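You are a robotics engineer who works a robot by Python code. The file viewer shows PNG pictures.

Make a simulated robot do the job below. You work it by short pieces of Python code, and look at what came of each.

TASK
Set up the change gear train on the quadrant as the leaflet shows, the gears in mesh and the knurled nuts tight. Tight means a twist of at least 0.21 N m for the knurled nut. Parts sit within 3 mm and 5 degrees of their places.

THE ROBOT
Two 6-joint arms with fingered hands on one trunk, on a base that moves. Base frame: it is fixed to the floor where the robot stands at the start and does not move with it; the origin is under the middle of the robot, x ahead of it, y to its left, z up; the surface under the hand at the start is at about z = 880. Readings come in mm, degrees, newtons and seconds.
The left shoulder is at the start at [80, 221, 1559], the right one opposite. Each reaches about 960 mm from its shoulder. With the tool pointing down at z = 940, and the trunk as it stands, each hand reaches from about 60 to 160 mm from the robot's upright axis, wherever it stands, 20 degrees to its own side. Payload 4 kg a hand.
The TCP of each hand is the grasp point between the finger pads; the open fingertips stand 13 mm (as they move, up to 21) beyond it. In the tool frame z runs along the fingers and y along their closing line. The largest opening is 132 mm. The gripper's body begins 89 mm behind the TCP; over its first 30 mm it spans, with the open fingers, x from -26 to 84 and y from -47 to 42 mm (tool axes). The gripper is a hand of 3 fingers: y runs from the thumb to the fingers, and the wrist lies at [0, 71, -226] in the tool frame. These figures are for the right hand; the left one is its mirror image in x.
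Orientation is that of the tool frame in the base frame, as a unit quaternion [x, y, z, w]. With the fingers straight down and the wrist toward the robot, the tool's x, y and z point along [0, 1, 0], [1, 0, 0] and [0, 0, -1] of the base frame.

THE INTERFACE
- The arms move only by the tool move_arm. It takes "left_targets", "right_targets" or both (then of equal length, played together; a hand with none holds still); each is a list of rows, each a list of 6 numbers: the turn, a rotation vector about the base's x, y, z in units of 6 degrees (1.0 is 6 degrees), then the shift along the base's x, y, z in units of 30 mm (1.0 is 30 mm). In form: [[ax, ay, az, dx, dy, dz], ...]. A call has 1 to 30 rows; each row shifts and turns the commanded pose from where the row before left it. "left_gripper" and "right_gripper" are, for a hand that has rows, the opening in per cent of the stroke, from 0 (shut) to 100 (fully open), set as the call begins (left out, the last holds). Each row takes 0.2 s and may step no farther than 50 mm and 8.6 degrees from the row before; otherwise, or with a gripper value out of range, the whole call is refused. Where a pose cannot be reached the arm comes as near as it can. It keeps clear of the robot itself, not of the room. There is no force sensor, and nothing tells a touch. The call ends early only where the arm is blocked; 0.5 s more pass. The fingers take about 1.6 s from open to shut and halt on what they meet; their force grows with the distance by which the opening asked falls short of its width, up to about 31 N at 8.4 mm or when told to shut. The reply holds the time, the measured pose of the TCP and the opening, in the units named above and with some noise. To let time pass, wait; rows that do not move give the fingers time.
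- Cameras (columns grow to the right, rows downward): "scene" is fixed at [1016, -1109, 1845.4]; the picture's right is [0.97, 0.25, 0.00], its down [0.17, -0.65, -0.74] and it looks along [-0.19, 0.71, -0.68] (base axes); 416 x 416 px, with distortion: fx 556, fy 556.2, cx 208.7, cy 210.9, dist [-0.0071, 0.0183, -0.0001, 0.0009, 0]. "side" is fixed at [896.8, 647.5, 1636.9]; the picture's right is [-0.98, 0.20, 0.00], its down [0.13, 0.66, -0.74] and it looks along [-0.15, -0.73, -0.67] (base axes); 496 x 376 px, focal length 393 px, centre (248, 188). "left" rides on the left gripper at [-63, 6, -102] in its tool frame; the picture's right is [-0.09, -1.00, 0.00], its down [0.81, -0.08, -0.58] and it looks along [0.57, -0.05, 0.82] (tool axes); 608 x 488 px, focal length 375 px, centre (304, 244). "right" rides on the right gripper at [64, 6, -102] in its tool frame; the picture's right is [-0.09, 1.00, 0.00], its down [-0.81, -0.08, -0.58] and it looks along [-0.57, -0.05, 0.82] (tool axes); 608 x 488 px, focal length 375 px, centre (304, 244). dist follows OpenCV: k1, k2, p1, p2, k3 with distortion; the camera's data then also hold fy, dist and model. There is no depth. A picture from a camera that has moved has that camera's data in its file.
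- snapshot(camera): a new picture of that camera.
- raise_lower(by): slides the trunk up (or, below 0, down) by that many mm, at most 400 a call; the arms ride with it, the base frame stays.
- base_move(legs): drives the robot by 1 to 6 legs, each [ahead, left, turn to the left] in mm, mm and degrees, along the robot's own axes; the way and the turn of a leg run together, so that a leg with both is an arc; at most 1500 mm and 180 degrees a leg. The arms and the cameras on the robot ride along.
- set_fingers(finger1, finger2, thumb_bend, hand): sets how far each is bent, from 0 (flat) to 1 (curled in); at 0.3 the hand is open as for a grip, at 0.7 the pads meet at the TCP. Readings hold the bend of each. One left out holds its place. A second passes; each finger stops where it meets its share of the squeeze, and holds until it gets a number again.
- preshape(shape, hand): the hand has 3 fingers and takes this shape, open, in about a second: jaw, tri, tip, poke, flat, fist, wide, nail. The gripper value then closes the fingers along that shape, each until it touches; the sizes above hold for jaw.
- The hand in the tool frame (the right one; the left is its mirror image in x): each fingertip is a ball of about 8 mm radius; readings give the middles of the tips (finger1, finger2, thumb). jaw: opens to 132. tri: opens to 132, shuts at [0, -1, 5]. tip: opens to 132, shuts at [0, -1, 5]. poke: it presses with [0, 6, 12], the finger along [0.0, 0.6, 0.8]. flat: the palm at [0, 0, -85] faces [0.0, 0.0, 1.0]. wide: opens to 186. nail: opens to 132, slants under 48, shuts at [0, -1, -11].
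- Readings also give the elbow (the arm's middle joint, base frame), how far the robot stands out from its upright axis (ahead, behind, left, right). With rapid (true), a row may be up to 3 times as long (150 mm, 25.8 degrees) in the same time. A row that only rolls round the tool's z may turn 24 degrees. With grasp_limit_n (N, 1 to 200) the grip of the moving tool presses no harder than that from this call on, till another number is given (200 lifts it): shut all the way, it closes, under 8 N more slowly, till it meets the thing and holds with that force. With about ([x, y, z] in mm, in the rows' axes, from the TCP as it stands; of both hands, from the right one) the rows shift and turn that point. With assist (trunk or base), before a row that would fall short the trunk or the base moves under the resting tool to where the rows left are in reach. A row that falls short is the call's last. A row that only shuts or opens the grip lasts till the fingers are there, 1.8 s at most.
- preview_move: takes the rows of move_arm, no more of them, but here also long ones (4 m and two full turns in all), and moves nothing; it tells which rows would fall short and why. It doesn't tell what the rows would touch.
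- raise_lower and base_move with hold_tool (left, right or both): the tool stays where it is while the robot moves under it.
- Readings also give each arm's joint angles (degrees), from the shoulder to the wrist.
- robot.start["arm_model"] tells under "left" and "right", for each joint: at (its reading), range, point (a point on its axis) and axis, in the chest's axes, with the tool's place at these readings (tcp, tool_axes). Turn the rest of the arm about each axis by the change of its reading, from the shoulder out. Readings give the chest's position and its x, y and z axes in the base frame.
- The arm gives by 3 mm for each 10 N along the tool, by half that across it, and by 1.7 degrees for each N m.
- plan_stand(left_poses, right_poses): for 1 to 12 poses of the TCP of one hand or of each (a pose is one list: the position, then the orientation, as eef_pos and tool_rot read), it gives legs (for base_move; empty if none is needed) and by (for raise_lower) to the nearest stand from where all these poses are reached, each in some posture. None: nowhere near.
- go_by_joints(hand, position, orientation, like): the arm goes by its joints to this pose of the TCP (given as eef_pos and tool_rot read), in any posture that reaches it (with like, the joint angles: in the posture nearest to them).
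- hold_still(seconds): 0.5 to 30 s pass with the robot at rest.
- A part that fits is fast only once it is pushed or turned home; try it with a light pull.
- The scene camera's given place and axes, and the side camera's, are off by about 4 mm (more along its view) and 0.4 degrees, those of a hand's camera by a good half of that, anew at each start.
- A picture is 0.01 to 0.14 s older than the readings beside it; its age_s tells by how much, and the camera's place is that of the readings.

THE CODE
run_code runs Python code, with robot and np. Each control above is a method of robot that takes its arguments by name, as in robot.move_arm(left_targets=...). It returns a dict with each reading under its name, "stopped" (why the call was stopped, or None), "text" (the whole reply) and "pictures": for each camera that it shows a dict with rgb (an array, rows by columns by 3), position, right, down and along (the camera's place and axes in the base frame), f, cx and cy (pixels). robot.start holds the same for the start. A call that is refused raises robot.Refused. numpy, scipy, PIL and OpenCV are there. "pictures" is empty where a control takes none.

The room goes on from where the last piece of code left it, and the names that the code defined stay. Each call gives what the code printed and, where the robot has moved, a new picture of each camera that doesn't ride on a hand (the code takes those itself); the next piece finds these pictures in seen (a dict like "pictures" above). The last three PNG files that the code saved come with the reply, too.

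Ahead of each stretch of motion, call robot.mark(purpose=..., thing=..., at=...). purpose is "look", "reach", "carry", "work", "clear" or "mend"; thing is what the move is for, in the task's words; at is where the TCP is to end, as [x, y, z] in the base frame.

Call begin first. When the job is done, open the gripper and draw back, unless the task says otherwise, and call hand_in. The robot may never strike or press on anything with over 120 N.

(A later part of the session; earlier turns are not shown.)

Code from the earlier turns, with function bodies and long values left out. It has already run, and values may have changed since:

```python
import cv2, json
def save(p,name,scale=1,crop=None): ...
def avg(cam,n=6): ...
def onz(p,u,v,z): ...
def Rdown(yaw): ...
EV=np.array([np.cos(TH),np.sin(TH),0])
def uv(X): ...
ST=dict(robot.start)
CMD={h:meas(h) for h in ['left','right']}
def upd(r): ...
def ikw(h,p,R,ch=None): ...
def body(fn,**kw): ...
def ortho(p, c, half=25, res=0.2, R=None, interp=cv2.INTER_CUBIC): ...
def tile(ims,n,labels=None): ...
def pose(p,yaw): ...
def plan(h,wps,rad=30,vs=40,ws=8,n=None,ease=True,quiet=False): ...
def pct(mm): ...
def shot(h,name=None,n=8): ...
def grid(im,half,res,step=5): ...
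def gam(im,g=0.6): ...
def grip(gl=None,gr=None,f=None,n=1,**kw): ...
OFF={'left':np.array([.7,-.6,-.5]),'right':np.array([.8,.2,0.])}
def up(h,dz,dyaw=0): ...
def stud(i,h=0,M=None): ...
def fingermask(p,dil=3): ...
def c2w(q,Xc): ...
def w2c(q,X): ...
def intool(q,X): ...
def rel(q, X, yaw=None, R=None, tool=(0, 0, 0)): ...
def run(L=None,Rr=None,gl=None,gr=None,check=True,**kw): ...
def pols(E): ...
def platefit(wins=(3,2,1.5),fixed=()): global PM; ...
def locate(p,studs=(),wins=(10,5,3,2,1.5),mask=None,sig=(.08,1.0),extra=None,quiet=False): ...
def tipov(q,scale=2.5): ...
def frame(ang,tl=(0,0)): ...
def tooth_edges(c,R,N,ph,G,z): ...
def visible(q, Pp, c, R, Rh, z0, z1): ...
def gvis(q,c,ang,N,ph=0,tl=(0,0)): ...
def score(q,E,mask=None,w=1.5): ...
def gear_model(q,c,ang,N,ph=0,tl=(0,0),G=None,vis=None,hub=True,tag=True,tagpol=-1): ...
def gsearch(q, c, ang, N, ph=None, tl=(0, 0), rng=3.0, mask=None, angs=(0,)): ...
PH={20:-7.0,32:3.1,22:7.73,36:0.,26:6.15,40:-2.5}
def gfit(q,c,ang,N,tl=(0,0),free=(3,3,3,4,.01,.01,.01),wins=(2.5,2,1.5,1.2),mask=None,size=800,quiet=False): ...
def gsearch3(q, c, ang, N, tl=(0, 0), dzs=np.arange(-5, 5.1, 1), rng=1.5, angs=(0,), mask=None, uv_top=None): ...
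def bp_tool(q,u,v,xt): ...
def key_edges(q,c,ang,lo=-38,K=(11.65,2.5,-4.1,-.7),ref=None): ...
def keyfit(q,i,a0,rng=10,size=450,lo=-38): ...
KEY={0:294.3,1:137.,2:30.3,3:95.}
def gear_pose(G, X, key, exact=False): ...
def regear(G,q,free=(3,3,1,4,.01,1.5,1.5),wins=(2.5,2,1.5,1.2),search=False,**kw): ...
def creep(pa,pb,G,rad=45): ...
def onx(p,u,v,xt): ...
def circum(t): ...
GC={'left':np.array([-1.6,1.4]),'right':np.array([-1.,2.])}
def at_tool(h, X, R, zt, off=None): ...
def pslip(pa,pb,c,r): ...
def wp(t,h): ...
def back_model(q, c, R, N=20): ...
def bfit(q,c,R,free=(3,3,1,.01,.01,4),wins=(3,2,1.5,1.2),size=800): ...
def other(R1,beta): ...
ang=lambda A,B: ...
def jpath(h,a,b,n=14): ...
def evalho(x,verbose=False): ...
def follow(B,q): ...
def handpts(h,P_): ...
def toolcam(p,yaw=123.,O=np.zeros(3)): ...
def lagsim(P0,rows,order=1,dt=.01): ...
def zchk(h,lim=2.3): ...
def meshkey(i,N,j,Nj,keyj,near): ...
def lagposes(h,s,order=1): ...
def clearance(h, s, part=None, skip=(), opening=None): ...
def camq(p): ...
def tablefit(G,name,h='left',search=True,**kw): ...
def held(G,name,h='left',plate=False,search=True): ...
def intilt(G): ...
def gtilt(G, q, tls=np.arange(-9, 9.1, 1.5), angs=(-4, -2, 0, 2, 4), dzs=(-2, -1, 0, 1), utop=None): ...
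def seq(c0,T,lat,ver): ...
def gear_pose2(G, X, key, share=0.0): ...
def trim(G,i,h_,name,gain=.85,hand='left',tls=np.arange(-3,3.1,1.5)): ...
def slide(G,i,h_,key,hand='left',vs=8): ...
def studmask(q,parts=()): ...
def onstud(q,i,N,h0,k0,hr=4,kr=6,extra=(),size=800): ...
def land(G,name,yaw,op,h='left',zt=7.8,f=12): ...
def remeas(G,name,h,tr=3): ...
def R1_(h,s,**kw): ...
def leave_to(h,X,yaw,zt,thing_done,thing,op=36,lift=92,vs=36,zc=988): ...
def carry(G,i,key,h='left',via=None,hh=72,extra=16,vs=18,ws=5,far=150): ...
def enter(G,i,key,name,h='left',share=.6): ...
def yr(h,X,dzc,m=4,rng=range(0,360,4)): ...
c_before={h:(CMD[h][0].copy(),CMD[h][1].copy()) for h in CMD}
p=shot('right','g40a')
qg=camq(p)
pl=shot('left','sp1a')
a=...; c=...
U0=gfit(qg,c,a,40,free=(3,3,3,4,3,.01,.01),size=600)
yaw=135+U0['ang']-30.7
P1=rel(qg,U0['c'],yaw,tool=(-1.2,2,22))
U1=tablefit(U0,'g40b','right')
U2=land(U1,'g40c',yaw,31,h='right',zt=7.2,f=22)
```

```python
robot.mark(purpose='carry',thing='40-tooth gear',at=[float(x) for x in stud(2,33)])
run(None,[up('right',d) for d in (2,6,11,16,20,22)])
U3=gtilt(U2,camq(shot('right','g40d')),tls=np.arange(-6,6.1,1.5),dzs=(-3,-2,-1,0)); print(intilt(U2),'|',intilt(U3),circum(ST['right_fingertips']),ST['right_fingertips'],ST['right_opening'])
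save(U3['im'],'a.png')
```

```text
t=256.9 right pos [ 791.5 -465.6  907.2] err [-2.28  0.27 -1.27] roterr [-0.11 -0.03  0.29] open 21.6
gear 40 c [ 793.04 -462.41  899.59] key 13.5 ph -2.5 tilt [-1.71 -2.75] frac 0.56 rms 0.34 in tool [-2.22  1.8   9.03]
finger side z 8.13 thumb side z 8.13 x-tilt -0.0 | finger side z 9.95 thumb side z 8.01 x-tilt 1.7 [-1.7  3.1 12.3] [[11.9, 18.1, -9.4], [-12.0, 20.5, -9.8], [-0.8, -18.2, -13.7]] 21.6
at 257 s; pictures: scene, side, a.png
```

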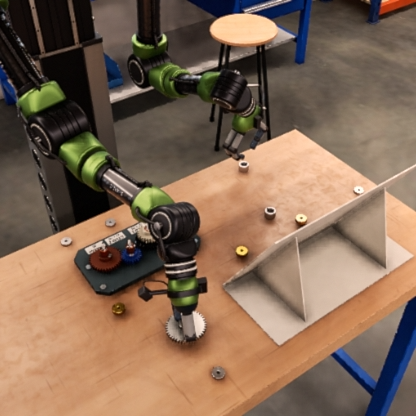

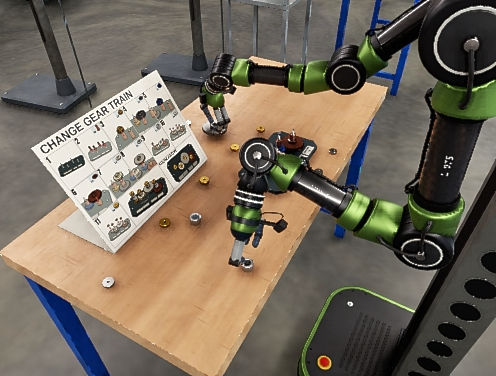

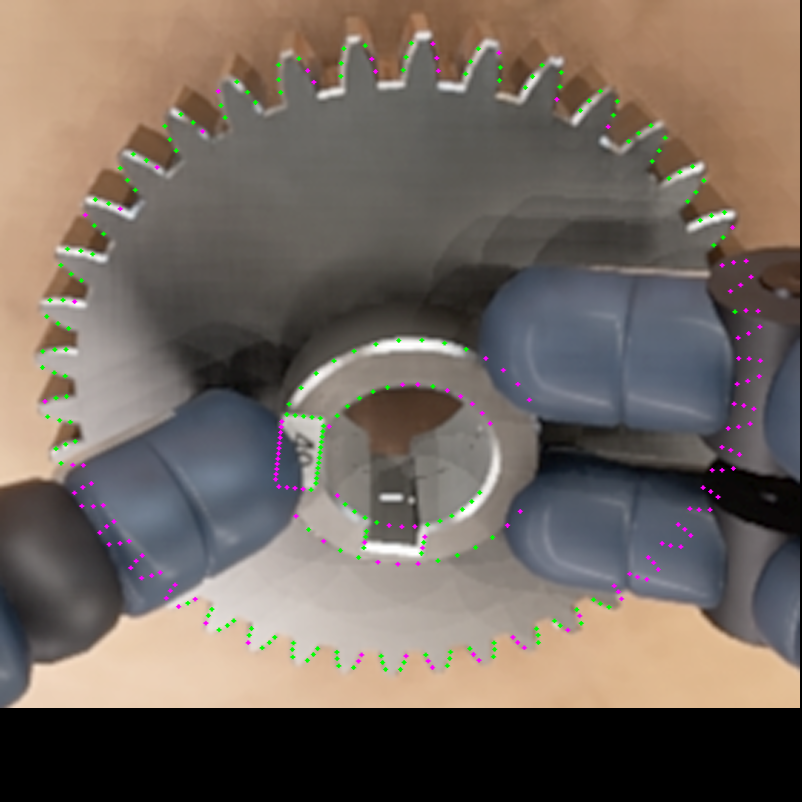

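```python
T=pose([722,-420,CMD['right'][0][2]+14],123)
run(None,plan('right',[T],vs=13,ws=3))
U4=gtilt(U3,camq(shot('right','g40e')),tls=np.arange(-6,6.1,1.5),dzs=(-2,-1,0,1)); print(intilt(U4),circum(ST['right_fingertips']),ST['right_fingertips'],ST['right_opening'])
save(U4['im'],'a.png')
```

```text
right rows 10 min margin 23.6 max joint step 5.1
t=259.3 right pos [ 721.2 -419.1  920.3] err [-0.8   0.9  -2.17] roterr [-0.33 -0.1  -0.23] open 21.2
gear 40 c [ 722.31 -416.53  911.85] key 18.9 ph -2.5 tilt [-0.66 -2.3 ] frac 0.59 rms 0.32 in tool [-1.8   1.01  9.47]
finger side z 10.07 thumb side z 8.81 x-tilt 1.6 [-1.7  3.2 12.2] [[11.9, 18.1, -9.4], [-12.0, 20.5, -9.8], [0.5, -17.9, -12.4]] 21.2
at 259 s; pictures: scene, side, a.png
```

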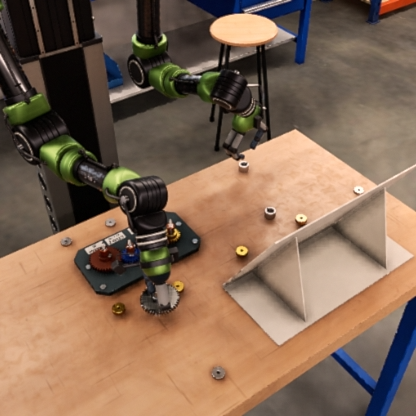

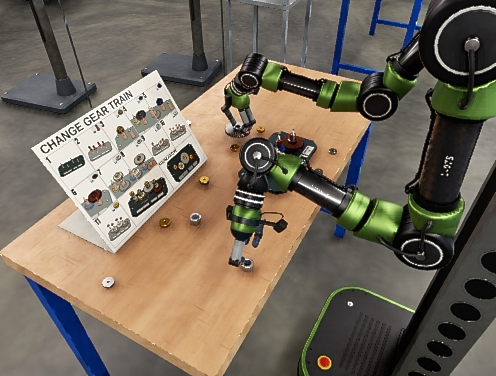

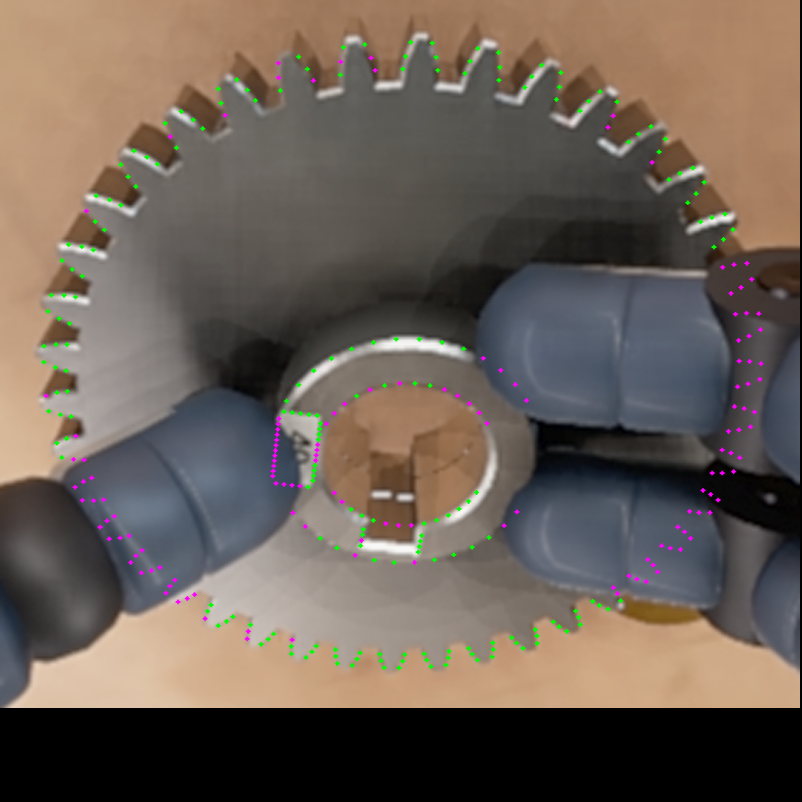

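```python
KEY[2]=31.; KEY[3]=91.8
OFF['right']=np.array([-.5,.8,-1.])
carry(U4,2,KEY[2],h='right',far=95,vs=14,extra=15)
p=shot('right','g40f'); q=locate(p); U5=gtilt(U4,q,tls=np.arange(-7.5,7.6,1.5),dzs=(-2,-1,0,1)); print(intilt(U5),'off',U5['c']-stud(2,72),ST['right_fingertips'])
save(U5['im'],'a.png'); save(gam(p['rgb']),'b.png',1.6)
```

```text
right rows 17 min margin 11.5 max joint step 3.5
yaw 135.1
right clearance {'tips': np.float64(24.4), 'part': np.float64(15.6)}
t=263.3 right pos [ 613.3 -307.2  975.5] err [-1.14  0.83 -1.58] roterr [ 0.09 -0.15 -0.09] open 0.0
locate [ 0.04 -0.03  0.    0.23 -0.3  -0.22] inliers 133 of 135 rms 0.21 sd [0.21 0.21 0.15] tcp-cmd [-0.44  0.9  -1.13]
gear 40 c [ 613.51 -301.23  965.33] key 32.5 ph -2.5 tilt [ 4.87 -0.31] frac 0.09 rms 0.34 in tool [-3.95  4.38 10.64]
finger side z 9.81 thumb side z 11.55 x-tilt 4.3 off [-0.83  4.   -1.27] [[12.2, 2.1, -10.1], [-11.9, 2.7, -12.1], [-1.1, -3.0, -13.1]]
at 267 s; pictures: scene, side, a.png, b.png
```

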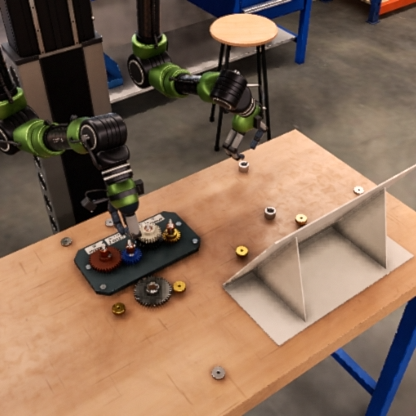

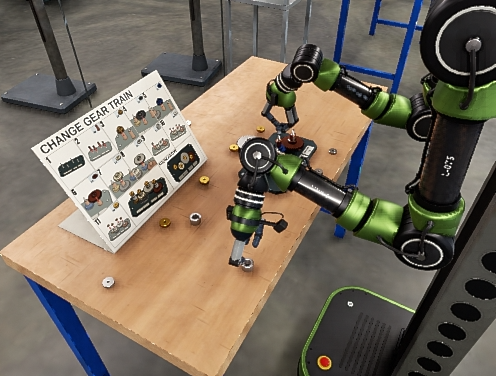

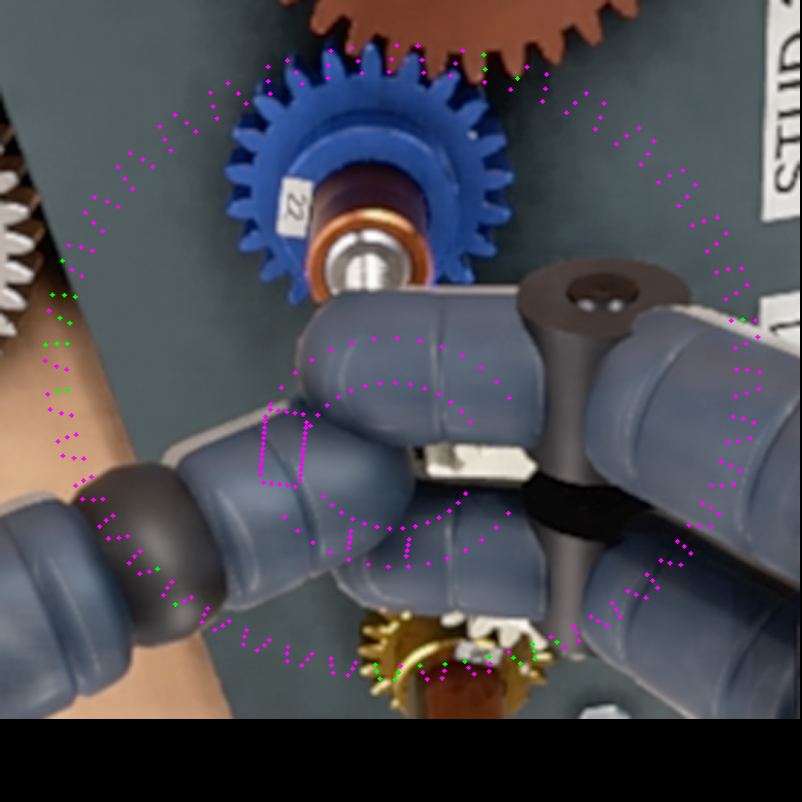

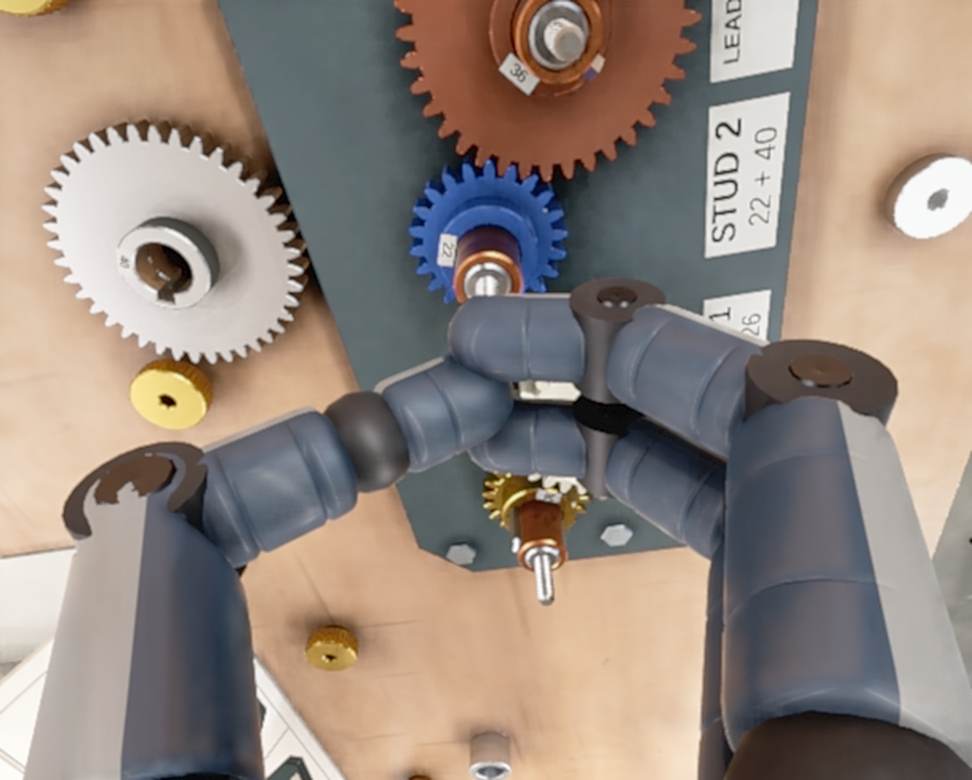

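```python
u_top=np.array([163/1.6,263/1.6]); best=[]
for tb in (0,4,8,11,14):
    # tilt: the side toward the plate raised
    a3=np.r_[EV[:2],0]*np.sin(np.radians(tb)); tl=np.degrees([-a3[1],a3[0]])
    for z in np.arange(-2,2.1,2):
        top=onz(q,*u_top,899.3+42*np.sin(np.radians(tb))+z); c=top-frame(0,tl)[:,2]*20
        for a in range(10,45,2):
            for dx in (-1.5,0,1.5):
                for dy in (-1.5,0,1.5):
                    best.append((score(q,gear_model(q,c+[dx,dy,0],a,40,PH[40],tl,tagpol=0),None),c+[dx,dy,0],a,tl,tb))
best.sort(key=lambda b:-b[0]); print([(round(b[0]),b[2],b[4]) for b in best[:6]])
F=[gfit(q,b[1],b[2],40,b[3],free=(3,3,3,4,.01,4,4),size=800) for b in best[:4]]; V0=max(F,key=lambda g:g['inf']['frac']); print(uv(V0['c']))
save(V0['im'],'a.png')
pz=avg('scene',12); save(gam(pz['rgb']),'b.png',8,crop=(100,255,205,330))
```

```text
[(119, 28, 0), (116, 10, 0), (115, 28, 0), (113, 10, 0), (113, 34, 0), (112, 16, 0)]
gear 40 c [ 689.64 -377.46  880.  ] key 27.2 ph -2.5 tilt [-0.84  2.51] frac 0.56 rms 0.38 in tool [  -4.59 -104.42   94.6 ]
gear 40 c [ 689.37 -377.27  880.55] key 9.3 ph -2.5 tilt [-0.5   2.54] frac 0.54 rms 0.39 in tool [  -4.52 -104.09   94.05]
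gear 40 c [ 689.69 -377.5   879.93] key 27.2 ph -2.5 tilt [-0.81  2.56] frac 0.54 rms 0.36 in tool [  -4.6  -104.49   94.66]
gear 40 c [ 689.47 -377.35  880.36] key 9.3 ph -2.5 tilt [-0.69  2.5 ] frac 0.54 rms 0.38 in tool [  -4.54 -104.22   94.24]
[154.14 770.92]
at 275 s; pictures: a.png, b.png
```

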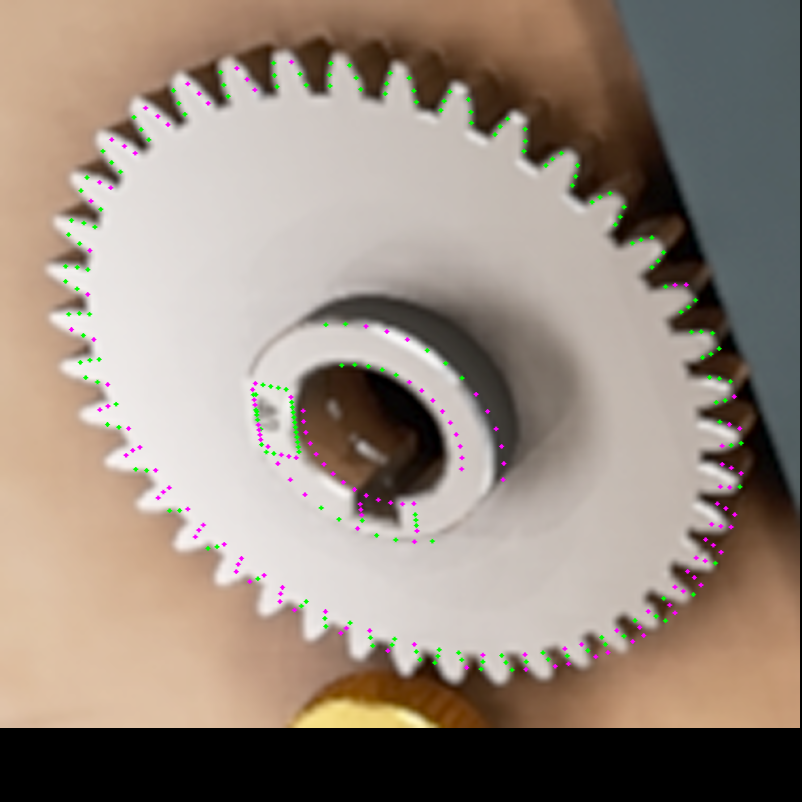

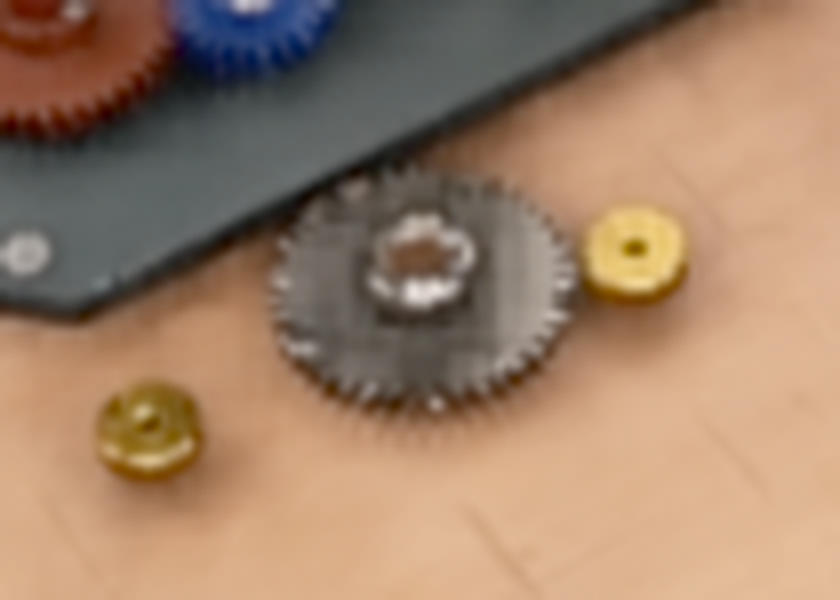

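```python
V0=gfit(q,np.r_[V0['c'][:2],879.5],18.3,40,free=(3,3,.5,4,.01,.01,.01),wins=(3,2.5,2,1.5))
print('n3 now',onz(q,167/1.6,402/1.6,894.9))
GC['right']=np.array([-1.,2.])
P1=at_tool('right',V0['c'],Rdown(76),26)
robot.mark(purpose='mend',thing='40-tooth gear',at=[float(x) for x in P1[0]])
s=plan('right',[(np.r_[P1[0][:2]+[-12,12],975],Rdown(84)),P1],rad=35,vs=22,ws=7.5)
assert clearance('right',s,opening=36)>5
run(None,s,gr=pct(36))
p=shot('right','g40g'); q=locate(p); c,a=gsearch3(q,V0['c'],V0['ang'],40,dzs=np.arange(-2,2.1,1),rng=2.5,angs=(-2,0,2),mask=fingermask(q)); V1=gfit(q,c,a,40,free=(3,3,3,4,.01,2,2))
save(V1['im'],'a.png'); save(gam(p['rgb']),'b.png',1.6)
```

```text
gear 40 c [ 690.8  -376.81  879.88] key 19.4 ph -2.5 tilt [0. 0.] frac 0.44 rms 0.34 in tool [  -5.87 -104.79   94.7 ]
n3 now [ 745.8  -355.92  894.9 ]
right rows 12 min margin 15.5 max joint step 7.0
right clearance {'tips': np.float64(18.9)}
t=278.4 right pos [ 690.1 -379.   906.3] err [ 0.26  0.31 -0.58] roterr [-0.31  0.27  0.11] open 35.6
locate [ 0.    0.01  0.01 -0.52  0.44 -0.1 ] inliers 9 of 9 rms 0.08 sd [0.67 0.78 0.99] tcp-cmd [1.1  1.94 0.84]
gear 40 c [ 691.05 -377.47  880.84] key 17.3 ph -2.5 tilt [-0.07  0.14] frac 0.56 rms 0.31 in tool [-0.12 -0.07 26.88]
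at 278 s; pictures: scene, side, a.png, b.png
```

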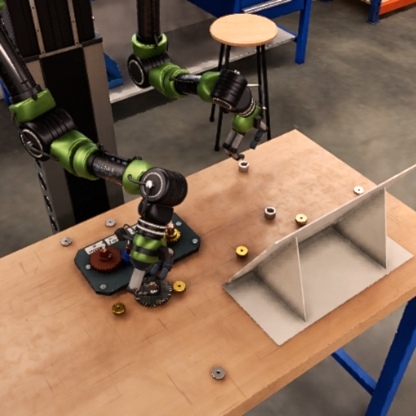

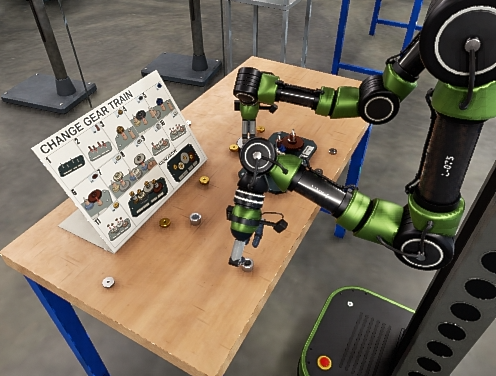

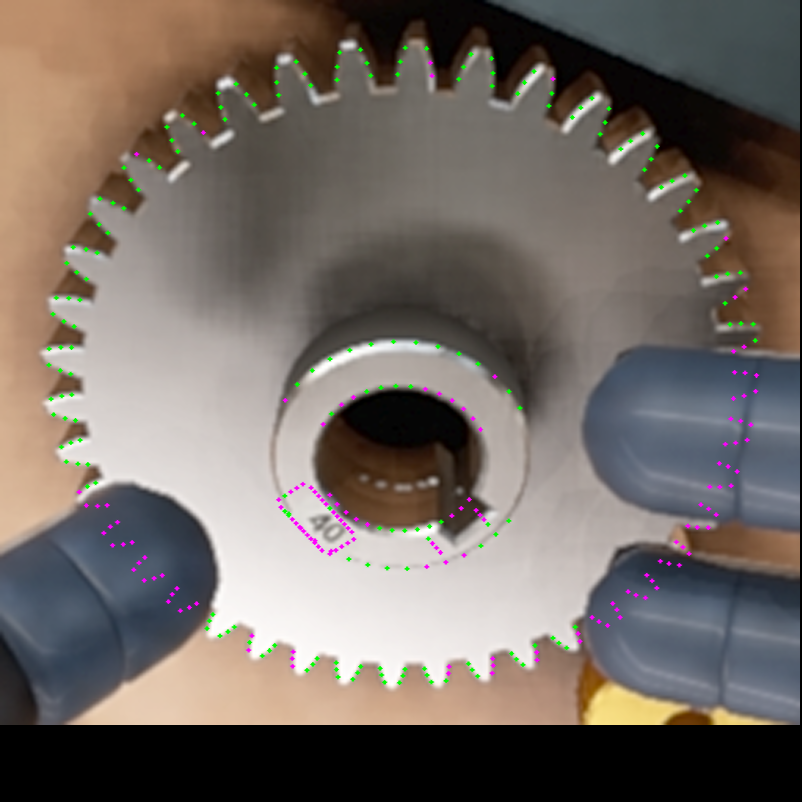

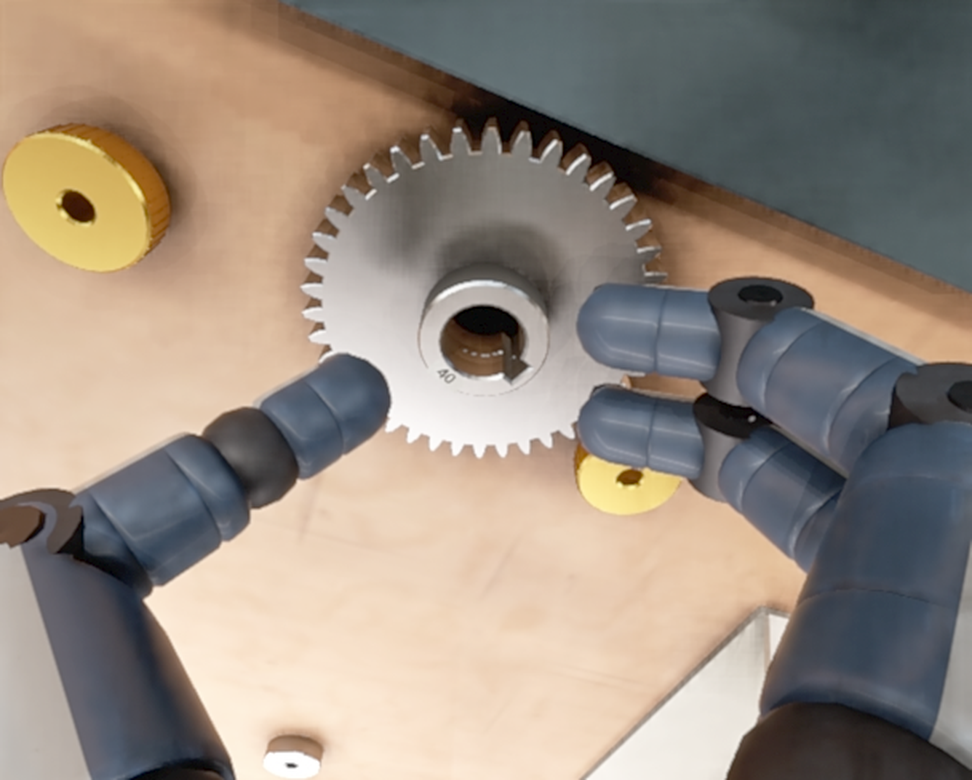

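```python
qg=camq(p); F=[gfit(qg,c2w(qg,w2c(q,V1['c'])),a,40,free=(3,3,3,4,.01,.01,.01),size=600) for a in (17.3,26.3)]
sc=[score(qg,gear_model(qg,g['c'],g['ang'],40,PH[40],tagpol=0)[1:],fingermask(qg)) for g in F]; print(sc)
V1=F[int(np.argmax(sc))]; save(tile([g['im'] for g in F],2),'a.png')
n3=onz(qg,629/1.6-.2,478/1.6-.2,V1['c'][2]+15); n4=onz(qg,78/1.6-.2,205/1.6-.2,V1['c'][2]+15); print(n3,n4,n3-V1['c']); d_n3=n3-V1['c']
V2=land(V1,'g40h',76,31,h='right',zt=7.4,f=16)
save(V2['im'],'b.png')
```

```text
gear 40 c [ 691.63 -377.92  880.92] key 17.3 ph -2.5 tilt [-0.  0.] frac 0.56 rms 0.31 in tool [-0.18 -0.07 26.9 ]
gear 40 c [ 691.61 -377.92  880.96] key 26.3 ph -2.5 tilt [-0.  0.] frac 0.59 rms 0.31 in tool [-0.17 -0.08 26.86]
[np.float64(32.083897044176915), np.float64(37.815950713563424)]
[ 745.75 -356.08  895.96] [ 638.36 -444.45  895.96] [54.13 21.85 15.  ]
t=279.7 right pos [ 688.4 -381.7  886.5] err [ 0.15 -0.65 -0.92] roterr [-0.19  0.37  0.11] open 31.0
gear 40 c [ 690.92 -378.06  880.7 ] key 26.3 ph -2.5 tilt [-0.  0.] frac 0.63 rms 0.36 in tool [-1.3   2.02  8.92]
t=280.8 right pos [ 688.5 -380.6  886.9] err [ 0.25  0.45 -0.52] roterr [-0.2   0.26 -0.01] open 23.5
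right tips [[11.9, 19.3, -11.1], [-12.4, 18.9, -11.2], [0.5, -18.1, -13.5]] [0.69, 0.69, 0.48]
[ 0.   3.  12.1]
gear 40 c [ 691.7  -378.28  880.85] key 26.4 ph -2.5 tilt [0. 0.] frac 0.61 rms 0.35 in tool [-0.78  1.97  8.07]
at 281 s; pictures: scene, side, a.png, b.png
```

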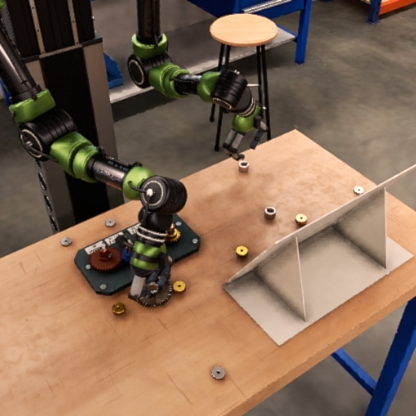

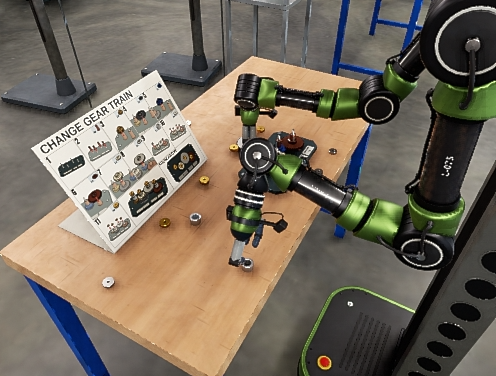

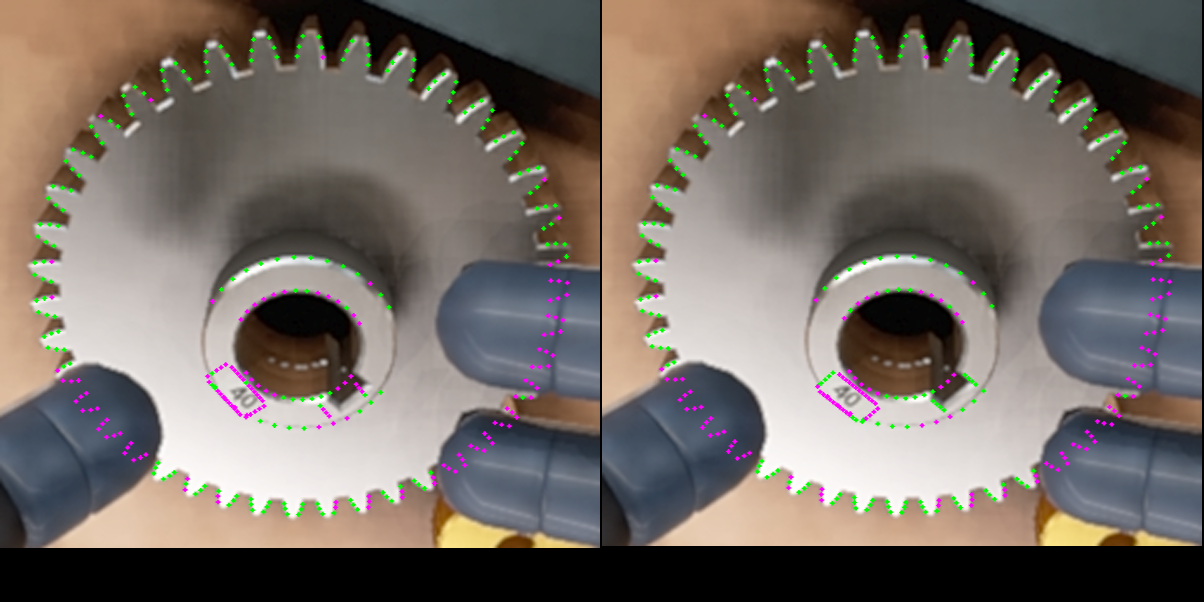

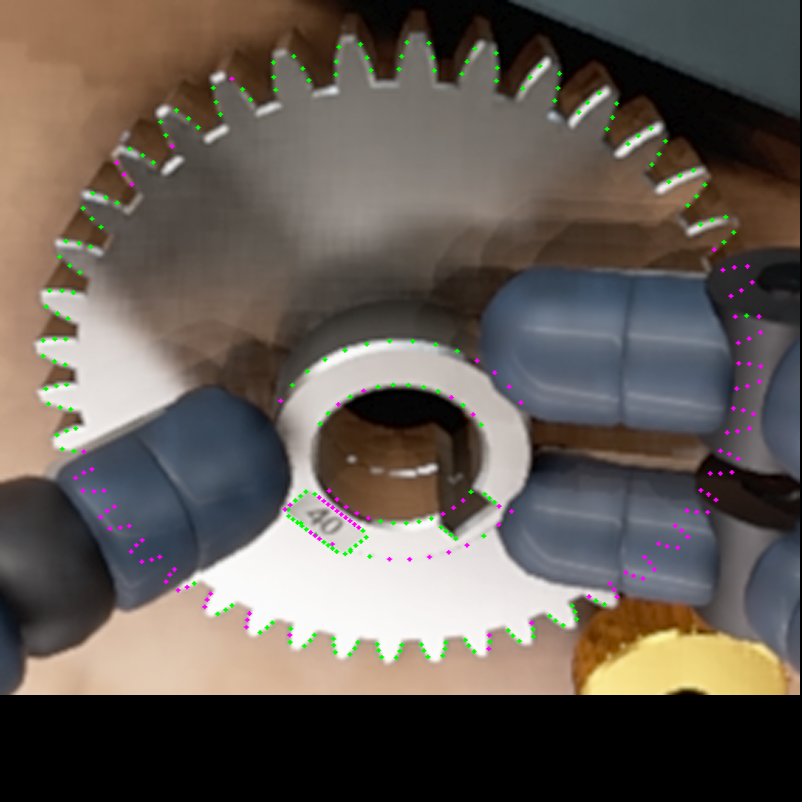

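```python
robot.mark(purpose='mend',thing='40-tooth gear (rest it on a nut to grip its rim)',at=[745.,-357.,903.])
base=CMD['right']
run(None,[up('right',d) for d in (2,6,11,16,21,25,26)])
V3=gtilt(V2,camq(shot('right','g40i')),tls=np.arange(-6,6.1,1.5),dzs=(-3,-2,-1,0)); print(intilt(V3),ST['right_opening'])
if V3['inf']['frac']>.45 and intool(V3['q'],V3['c'])[2]<10.8 and np.abs(V3['tl']).max()<5.5:
    T=(CMD['right'][0]+[d_n3[0]+V2['c'][0]-V3['c'][0],d_n3[1]+V2['c'][1]-V3['c'][1],-2],CMD['right'][1])
    run(None,plan('right',[T],vs=10))
    p=shot('right','g40j'); V4=gtilt(V3,camq(p),tls=np.arange(-6,6.1,1.5),dzs=(-2,-1,0,1)); print(intilt(V4),'off nut',V4['c']-n3)
    save(V4['im'],'a.png'); save(gam(p['rgb']),'b.png',1.6)
```

```text
t=282.6 right pos [ 688.8 -381.1  912.8] err [ 0.55 -0.05 -0.62] roterr [-0.2   0.26 -0.01] open 22.4
gear 40 c [ 690.54 -378.66  902.97] key 24.0 ph -2.5 tilt [-2.33 -0.39] frac 0.59 rms 0.35 in tool [-1.45  1.13  9.45]
finger side z 10.17 thumb side z 8.66 x-tilt 0.9 22.4
right rows 9 min margin 23.4 max joint step 2.1
t=284.7 right pos [ 742.5 -358.   909.7] err [-1.04  0.83 -1.72] roterr [-0.2   0.26 -0.01] open 21.5
gear 40 c [ 745.39 -355.33  900.92] key 23.8 ph -2.5 tilt [-0.74 -0.4 ] frac 0.56 rms 0.32 in tool [-1.19  1.1  10.1 ]
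finger side z 10.30 thumb side z 9.87 x-tilt 0.6 off nut [-0.36  0.75  4.96]
at 285 s; pictures: scene, side, a.png, b.png
```

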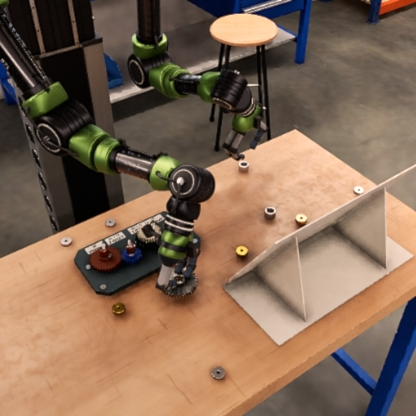

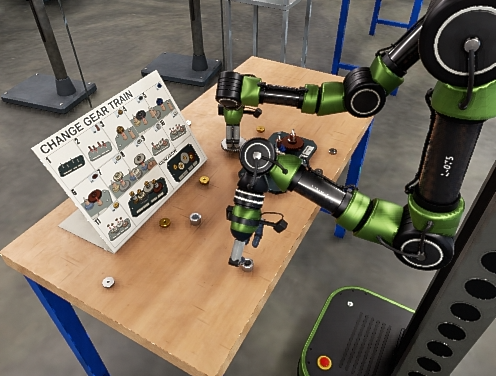

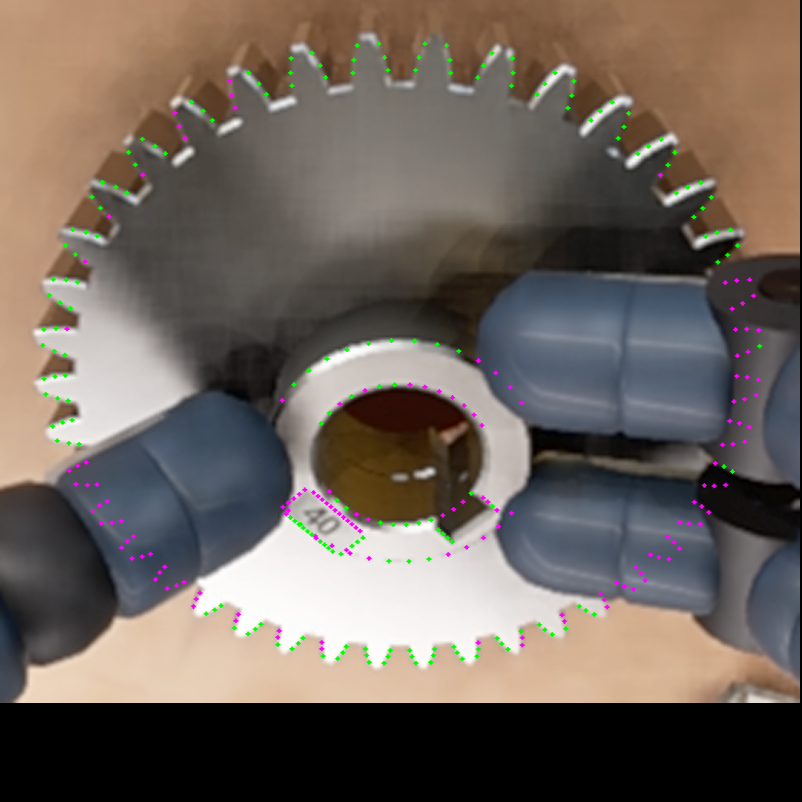

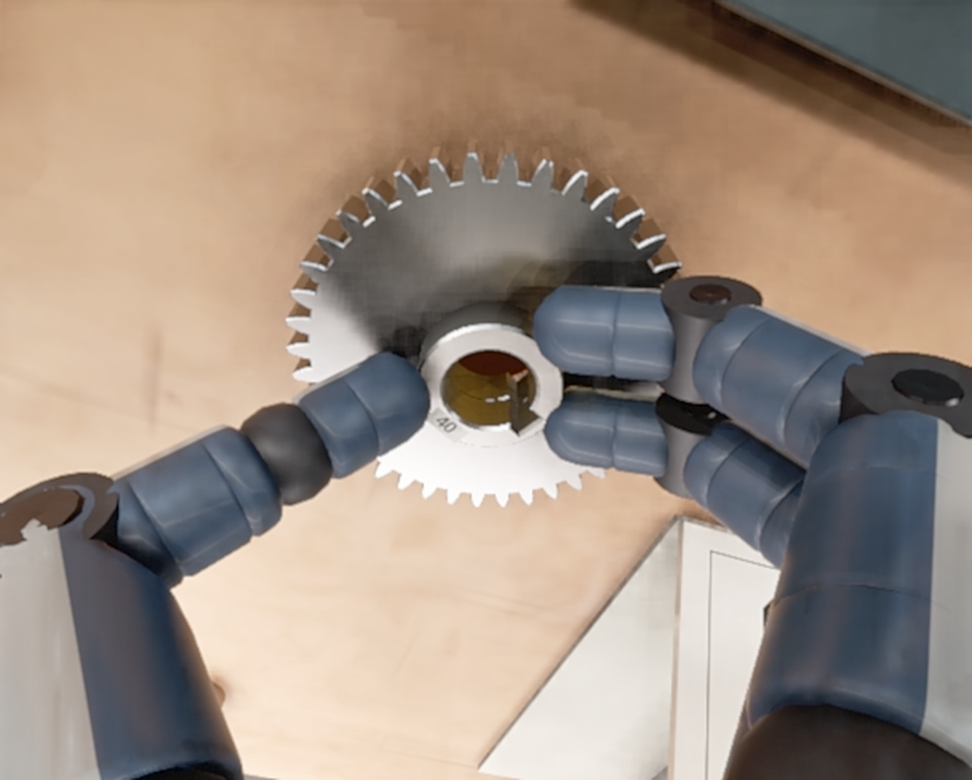

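```python
run(None,[up('right',d) for d in (-2,-4.5,-6.3)])
V5=gtilt(V4,camq(shot('right','g40k')),tls=np.arange(-3,3.1,1.5),dzs=(-1,0,1,2)); print(intilt(V5),'off nut',V5['c']-n3)
grip(gr=pct(40))
run(None,plan('right',[up('right',32,22)],vs=14,ws=8))
r=robot.preshape(shape='jaw',hand='right'); upd(r)
p=shot('right','g40l'); qg=camq(p); c,a=gsearch3(qg,V5['c'],V5['ang'],40,dzs=np.arange(-3,3.1,1),rng=2.5,angs=(-2,0,2),mask=fingermask(qg)); V6=gfit(qg,c,a,40,free=(3,3,3,4,.01,2,2))
save(V6['im'],'a.png'); save(gam(p['rgb']),'b.png',1.6)
```

```text
t=285.6 right pos [ 742.9 -358.8  904.3] err [-0.64  0.03 -0.82] roterr [-0.2   0.26 -0.01] open 21.5
gear 40 c [ 746.37 -356.87  894.94] key 23.8 ph -2.5 tilt [-0.58 -0.36] frac 0.57 rms 0.35 in tool [-1.09  1.04 10.08]
finger side z 10.24 thumb side z 9.91 x-tilt 0.5 off nut [ 0.63 -0.79 -1.02]
t=286.8 right pos [ 743.4 -358.7  902.4] err [-0.14  0.13 -2.72] roterr [-0.2   0.26 -0.01] open 40.0
right tips [[12.4, 28.1, -11.1], [-12.1, 28.2, -10.3], [-0.5, -28.8, -11.7]] [0.62, 0.62, 0.48]
right rows 4 min margin 26.6 max joint step 7.9
t=288.1 right pos [ 742.8 -357.8  934.5] err [-0.74  1.03 -2.62] roterr [-0.12  0.11 -0.2 ] open 40.6
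gear 40 c [ 745.01 -357.28  894.19] key 23.9 ph -2.5 tilt [ 0.26 -0.07] frac 0.8 rms 0.33 in tool [-2.21  0.04 41.33]
at 289 s; pictures: scene, side, a.png, b.png
```

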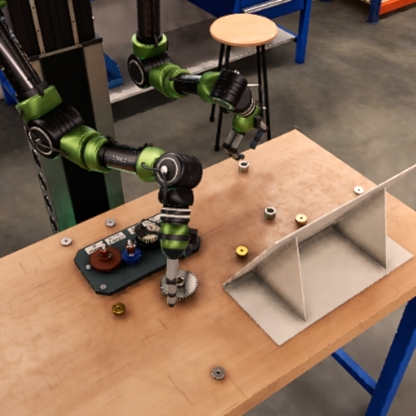

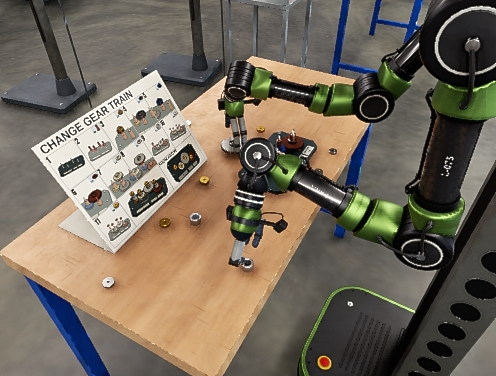

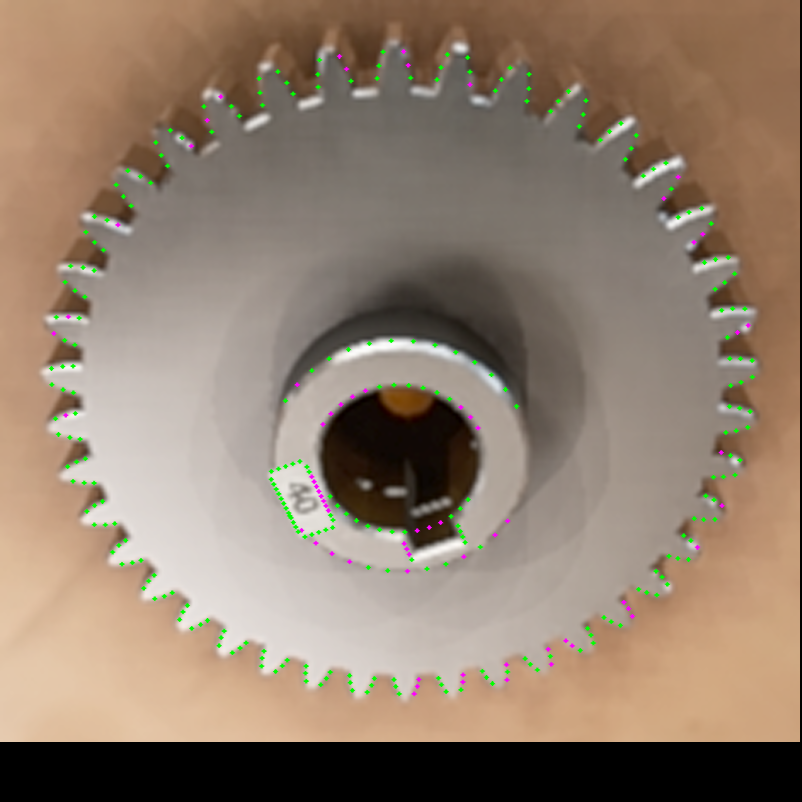

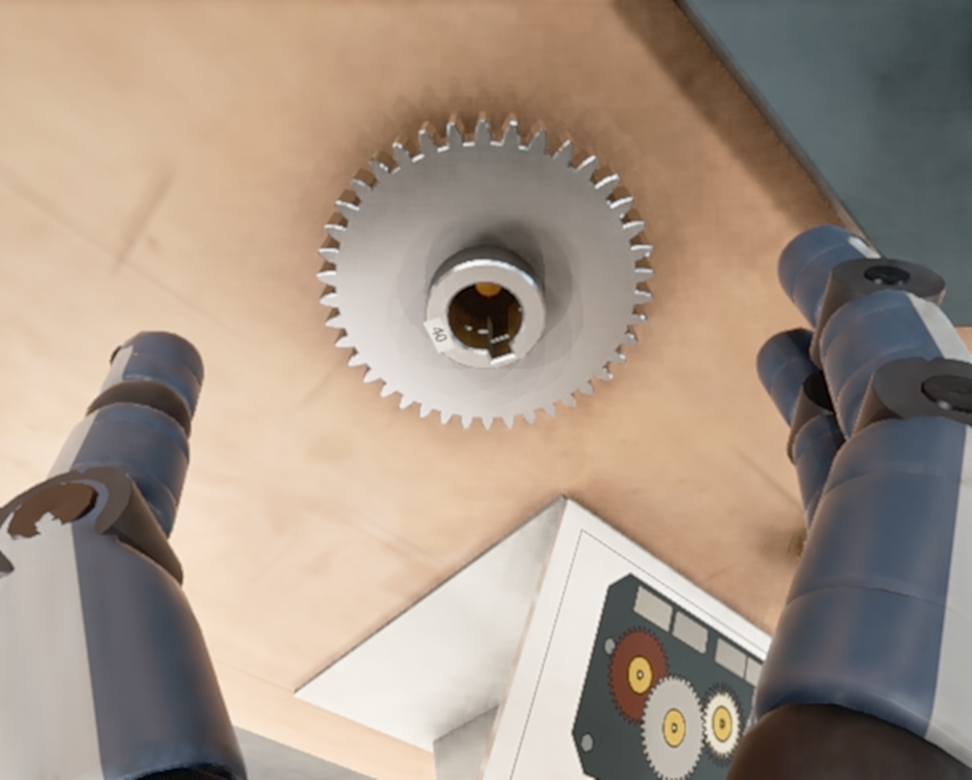

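```python
P2=rel(qg,V6['c'],126,tool=(-1.2,.8,9.8)); c0=CMD['right']
robot.mark(purpose='mend',thing='40-tooth gear',at=[float(x) for x in P2[0]])
run(None,seq(c0,P2,[.2,.47,.73,.93,1,1],[.08,.28,.53,.76,.93,1]),gr=pct(94))
V7=tablefit(V6,'g40m','right'); t=intool(V7['q'],V7['c']); print(ST['right_fingertips'])
if abs(t[2]-9.6)<1.7 and abs(t[0]+1)<2.5 and abs(t[1]-1)<2.5:
    grip(gr=0,f=28); print(circum(ST['right_fingertips']))
    V7=gtilt(V7,camq(shot('right','g40n')),tls=np.arange(-3,3.1,1.5),dzs=(-1,0,1))
save(V7['im'],'a.png'); save(gam(V7['q']['rgb']),'b.png',1.6)
```

```text
t=290.7 right pos [ 745.5 -361.2  902.8] err [ 0.28 -1.36 -2.79] roterr [-0.04  0.11  0.  ] open 95.1
gear 40 c [ 744.99 -357.07  895.17] key 23.7 ph -2.5 tilt [0. 0.] frac 0.86 rms 0.33 in tool [-0.71  2.04  9.46]
[[12.6, 53.9, 5.5], [-11.8, 54.6, 6.3], [0.0, -57.0, 4.9]]
t=292.4 right pos [ 745.4 -361.4  902.3] err [ 0.18 -1.56 -3.29] roterr [-0.04  0.11  0.  ] open 73.9
right tips [[12.1, 45.8, 5.4], [-12.0, 47.8, 5.6], [0.4, -44.3, 4.0]] [0.47, 0.46, 0.48]
[-3.6  2.5 38. ]
gear 40 c [ 744.77 -356.69  895.46] key 23.7 ph -2.5 tilt [-0.25 -0.05] frac 0.8 rms 0.32 in tool [-0.98  2.45  8.66]
at 292 s; pictures: scene, side, a.png, b.png
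```

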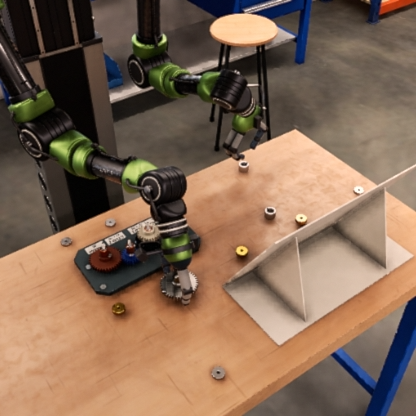

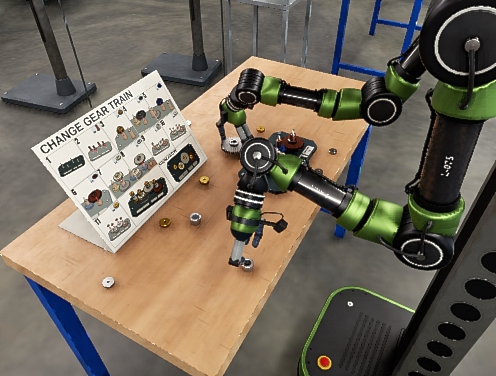

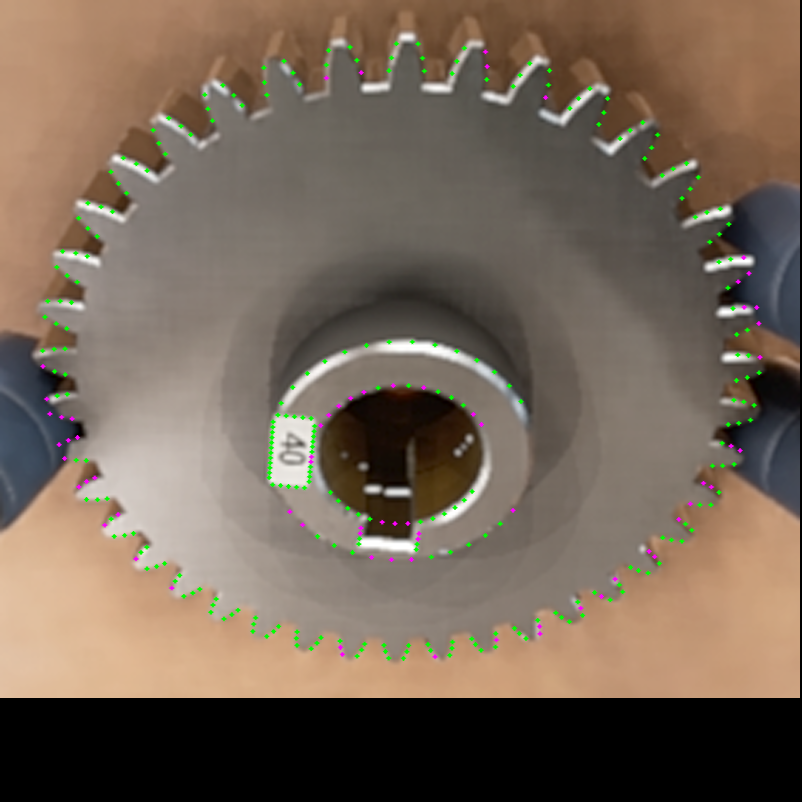

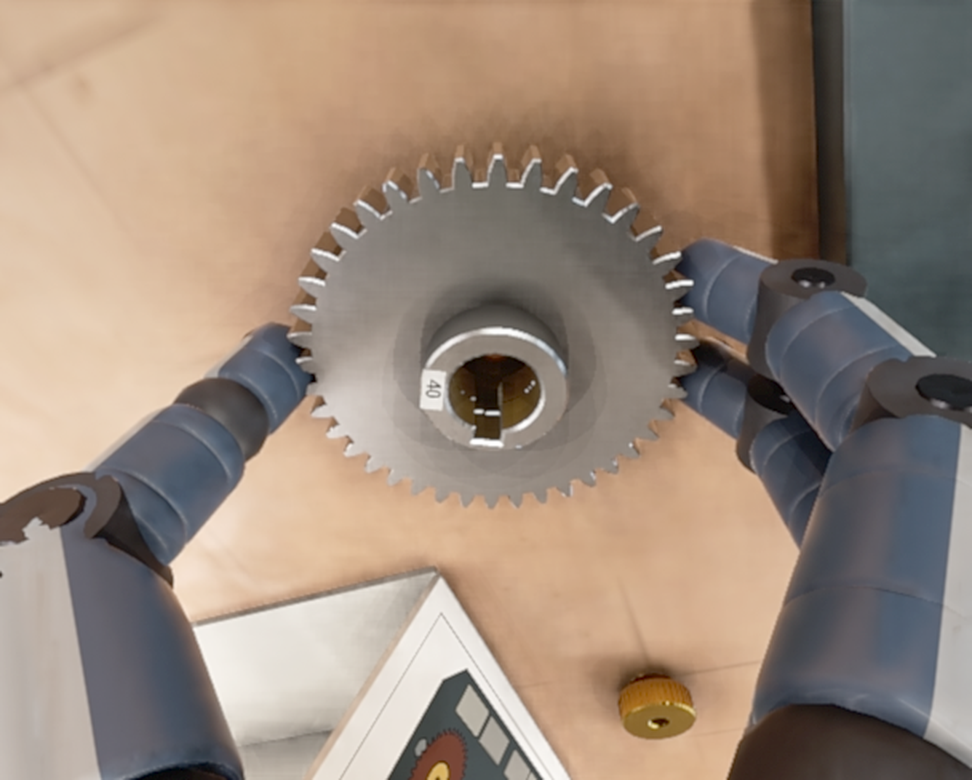

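```python
robot.mark(purpose='carry',thing='40-tooth gear',at=[float(x) for x in stud(2,33)])
run(None,[up('right',d) for d in (3,9,17,25,30,32)])
V8=gtilt(V7,camq(shot('right','g40o')),tls=np.arange(-3,3.1,1.5),dzs=(-2,-1,0)); print(intilt(V8),circum(ST['right_fingertips']),ST['right_fingertips'],ST['right_opening'])
save(V8['im'],'a.png')
```

```text
t=294.0 right pos [ 744.9 -359.2  935.4] err [-0.32  0.64 -2.19] roterr [-0.04  0.11  0.  ] open 73.8
gear 40 c [ 745.71 -357.52  927.09] key 23.5 ph -2.5 tilt [-0.76 -0.09] frac 0.77 rms 0.33 in tool [-1.23  2.22  8.93]
finger side z 9.16 thumb side z 8.69 x-tilt -0.4 [-3.6  2.5 38. ] [[12.1, 45.8, 5.4], [-12.0, 47.8, 5.6], [0.4, -44.3, 4.0]] 73.8
at 294 s; pictures: scene, side, a.png
```

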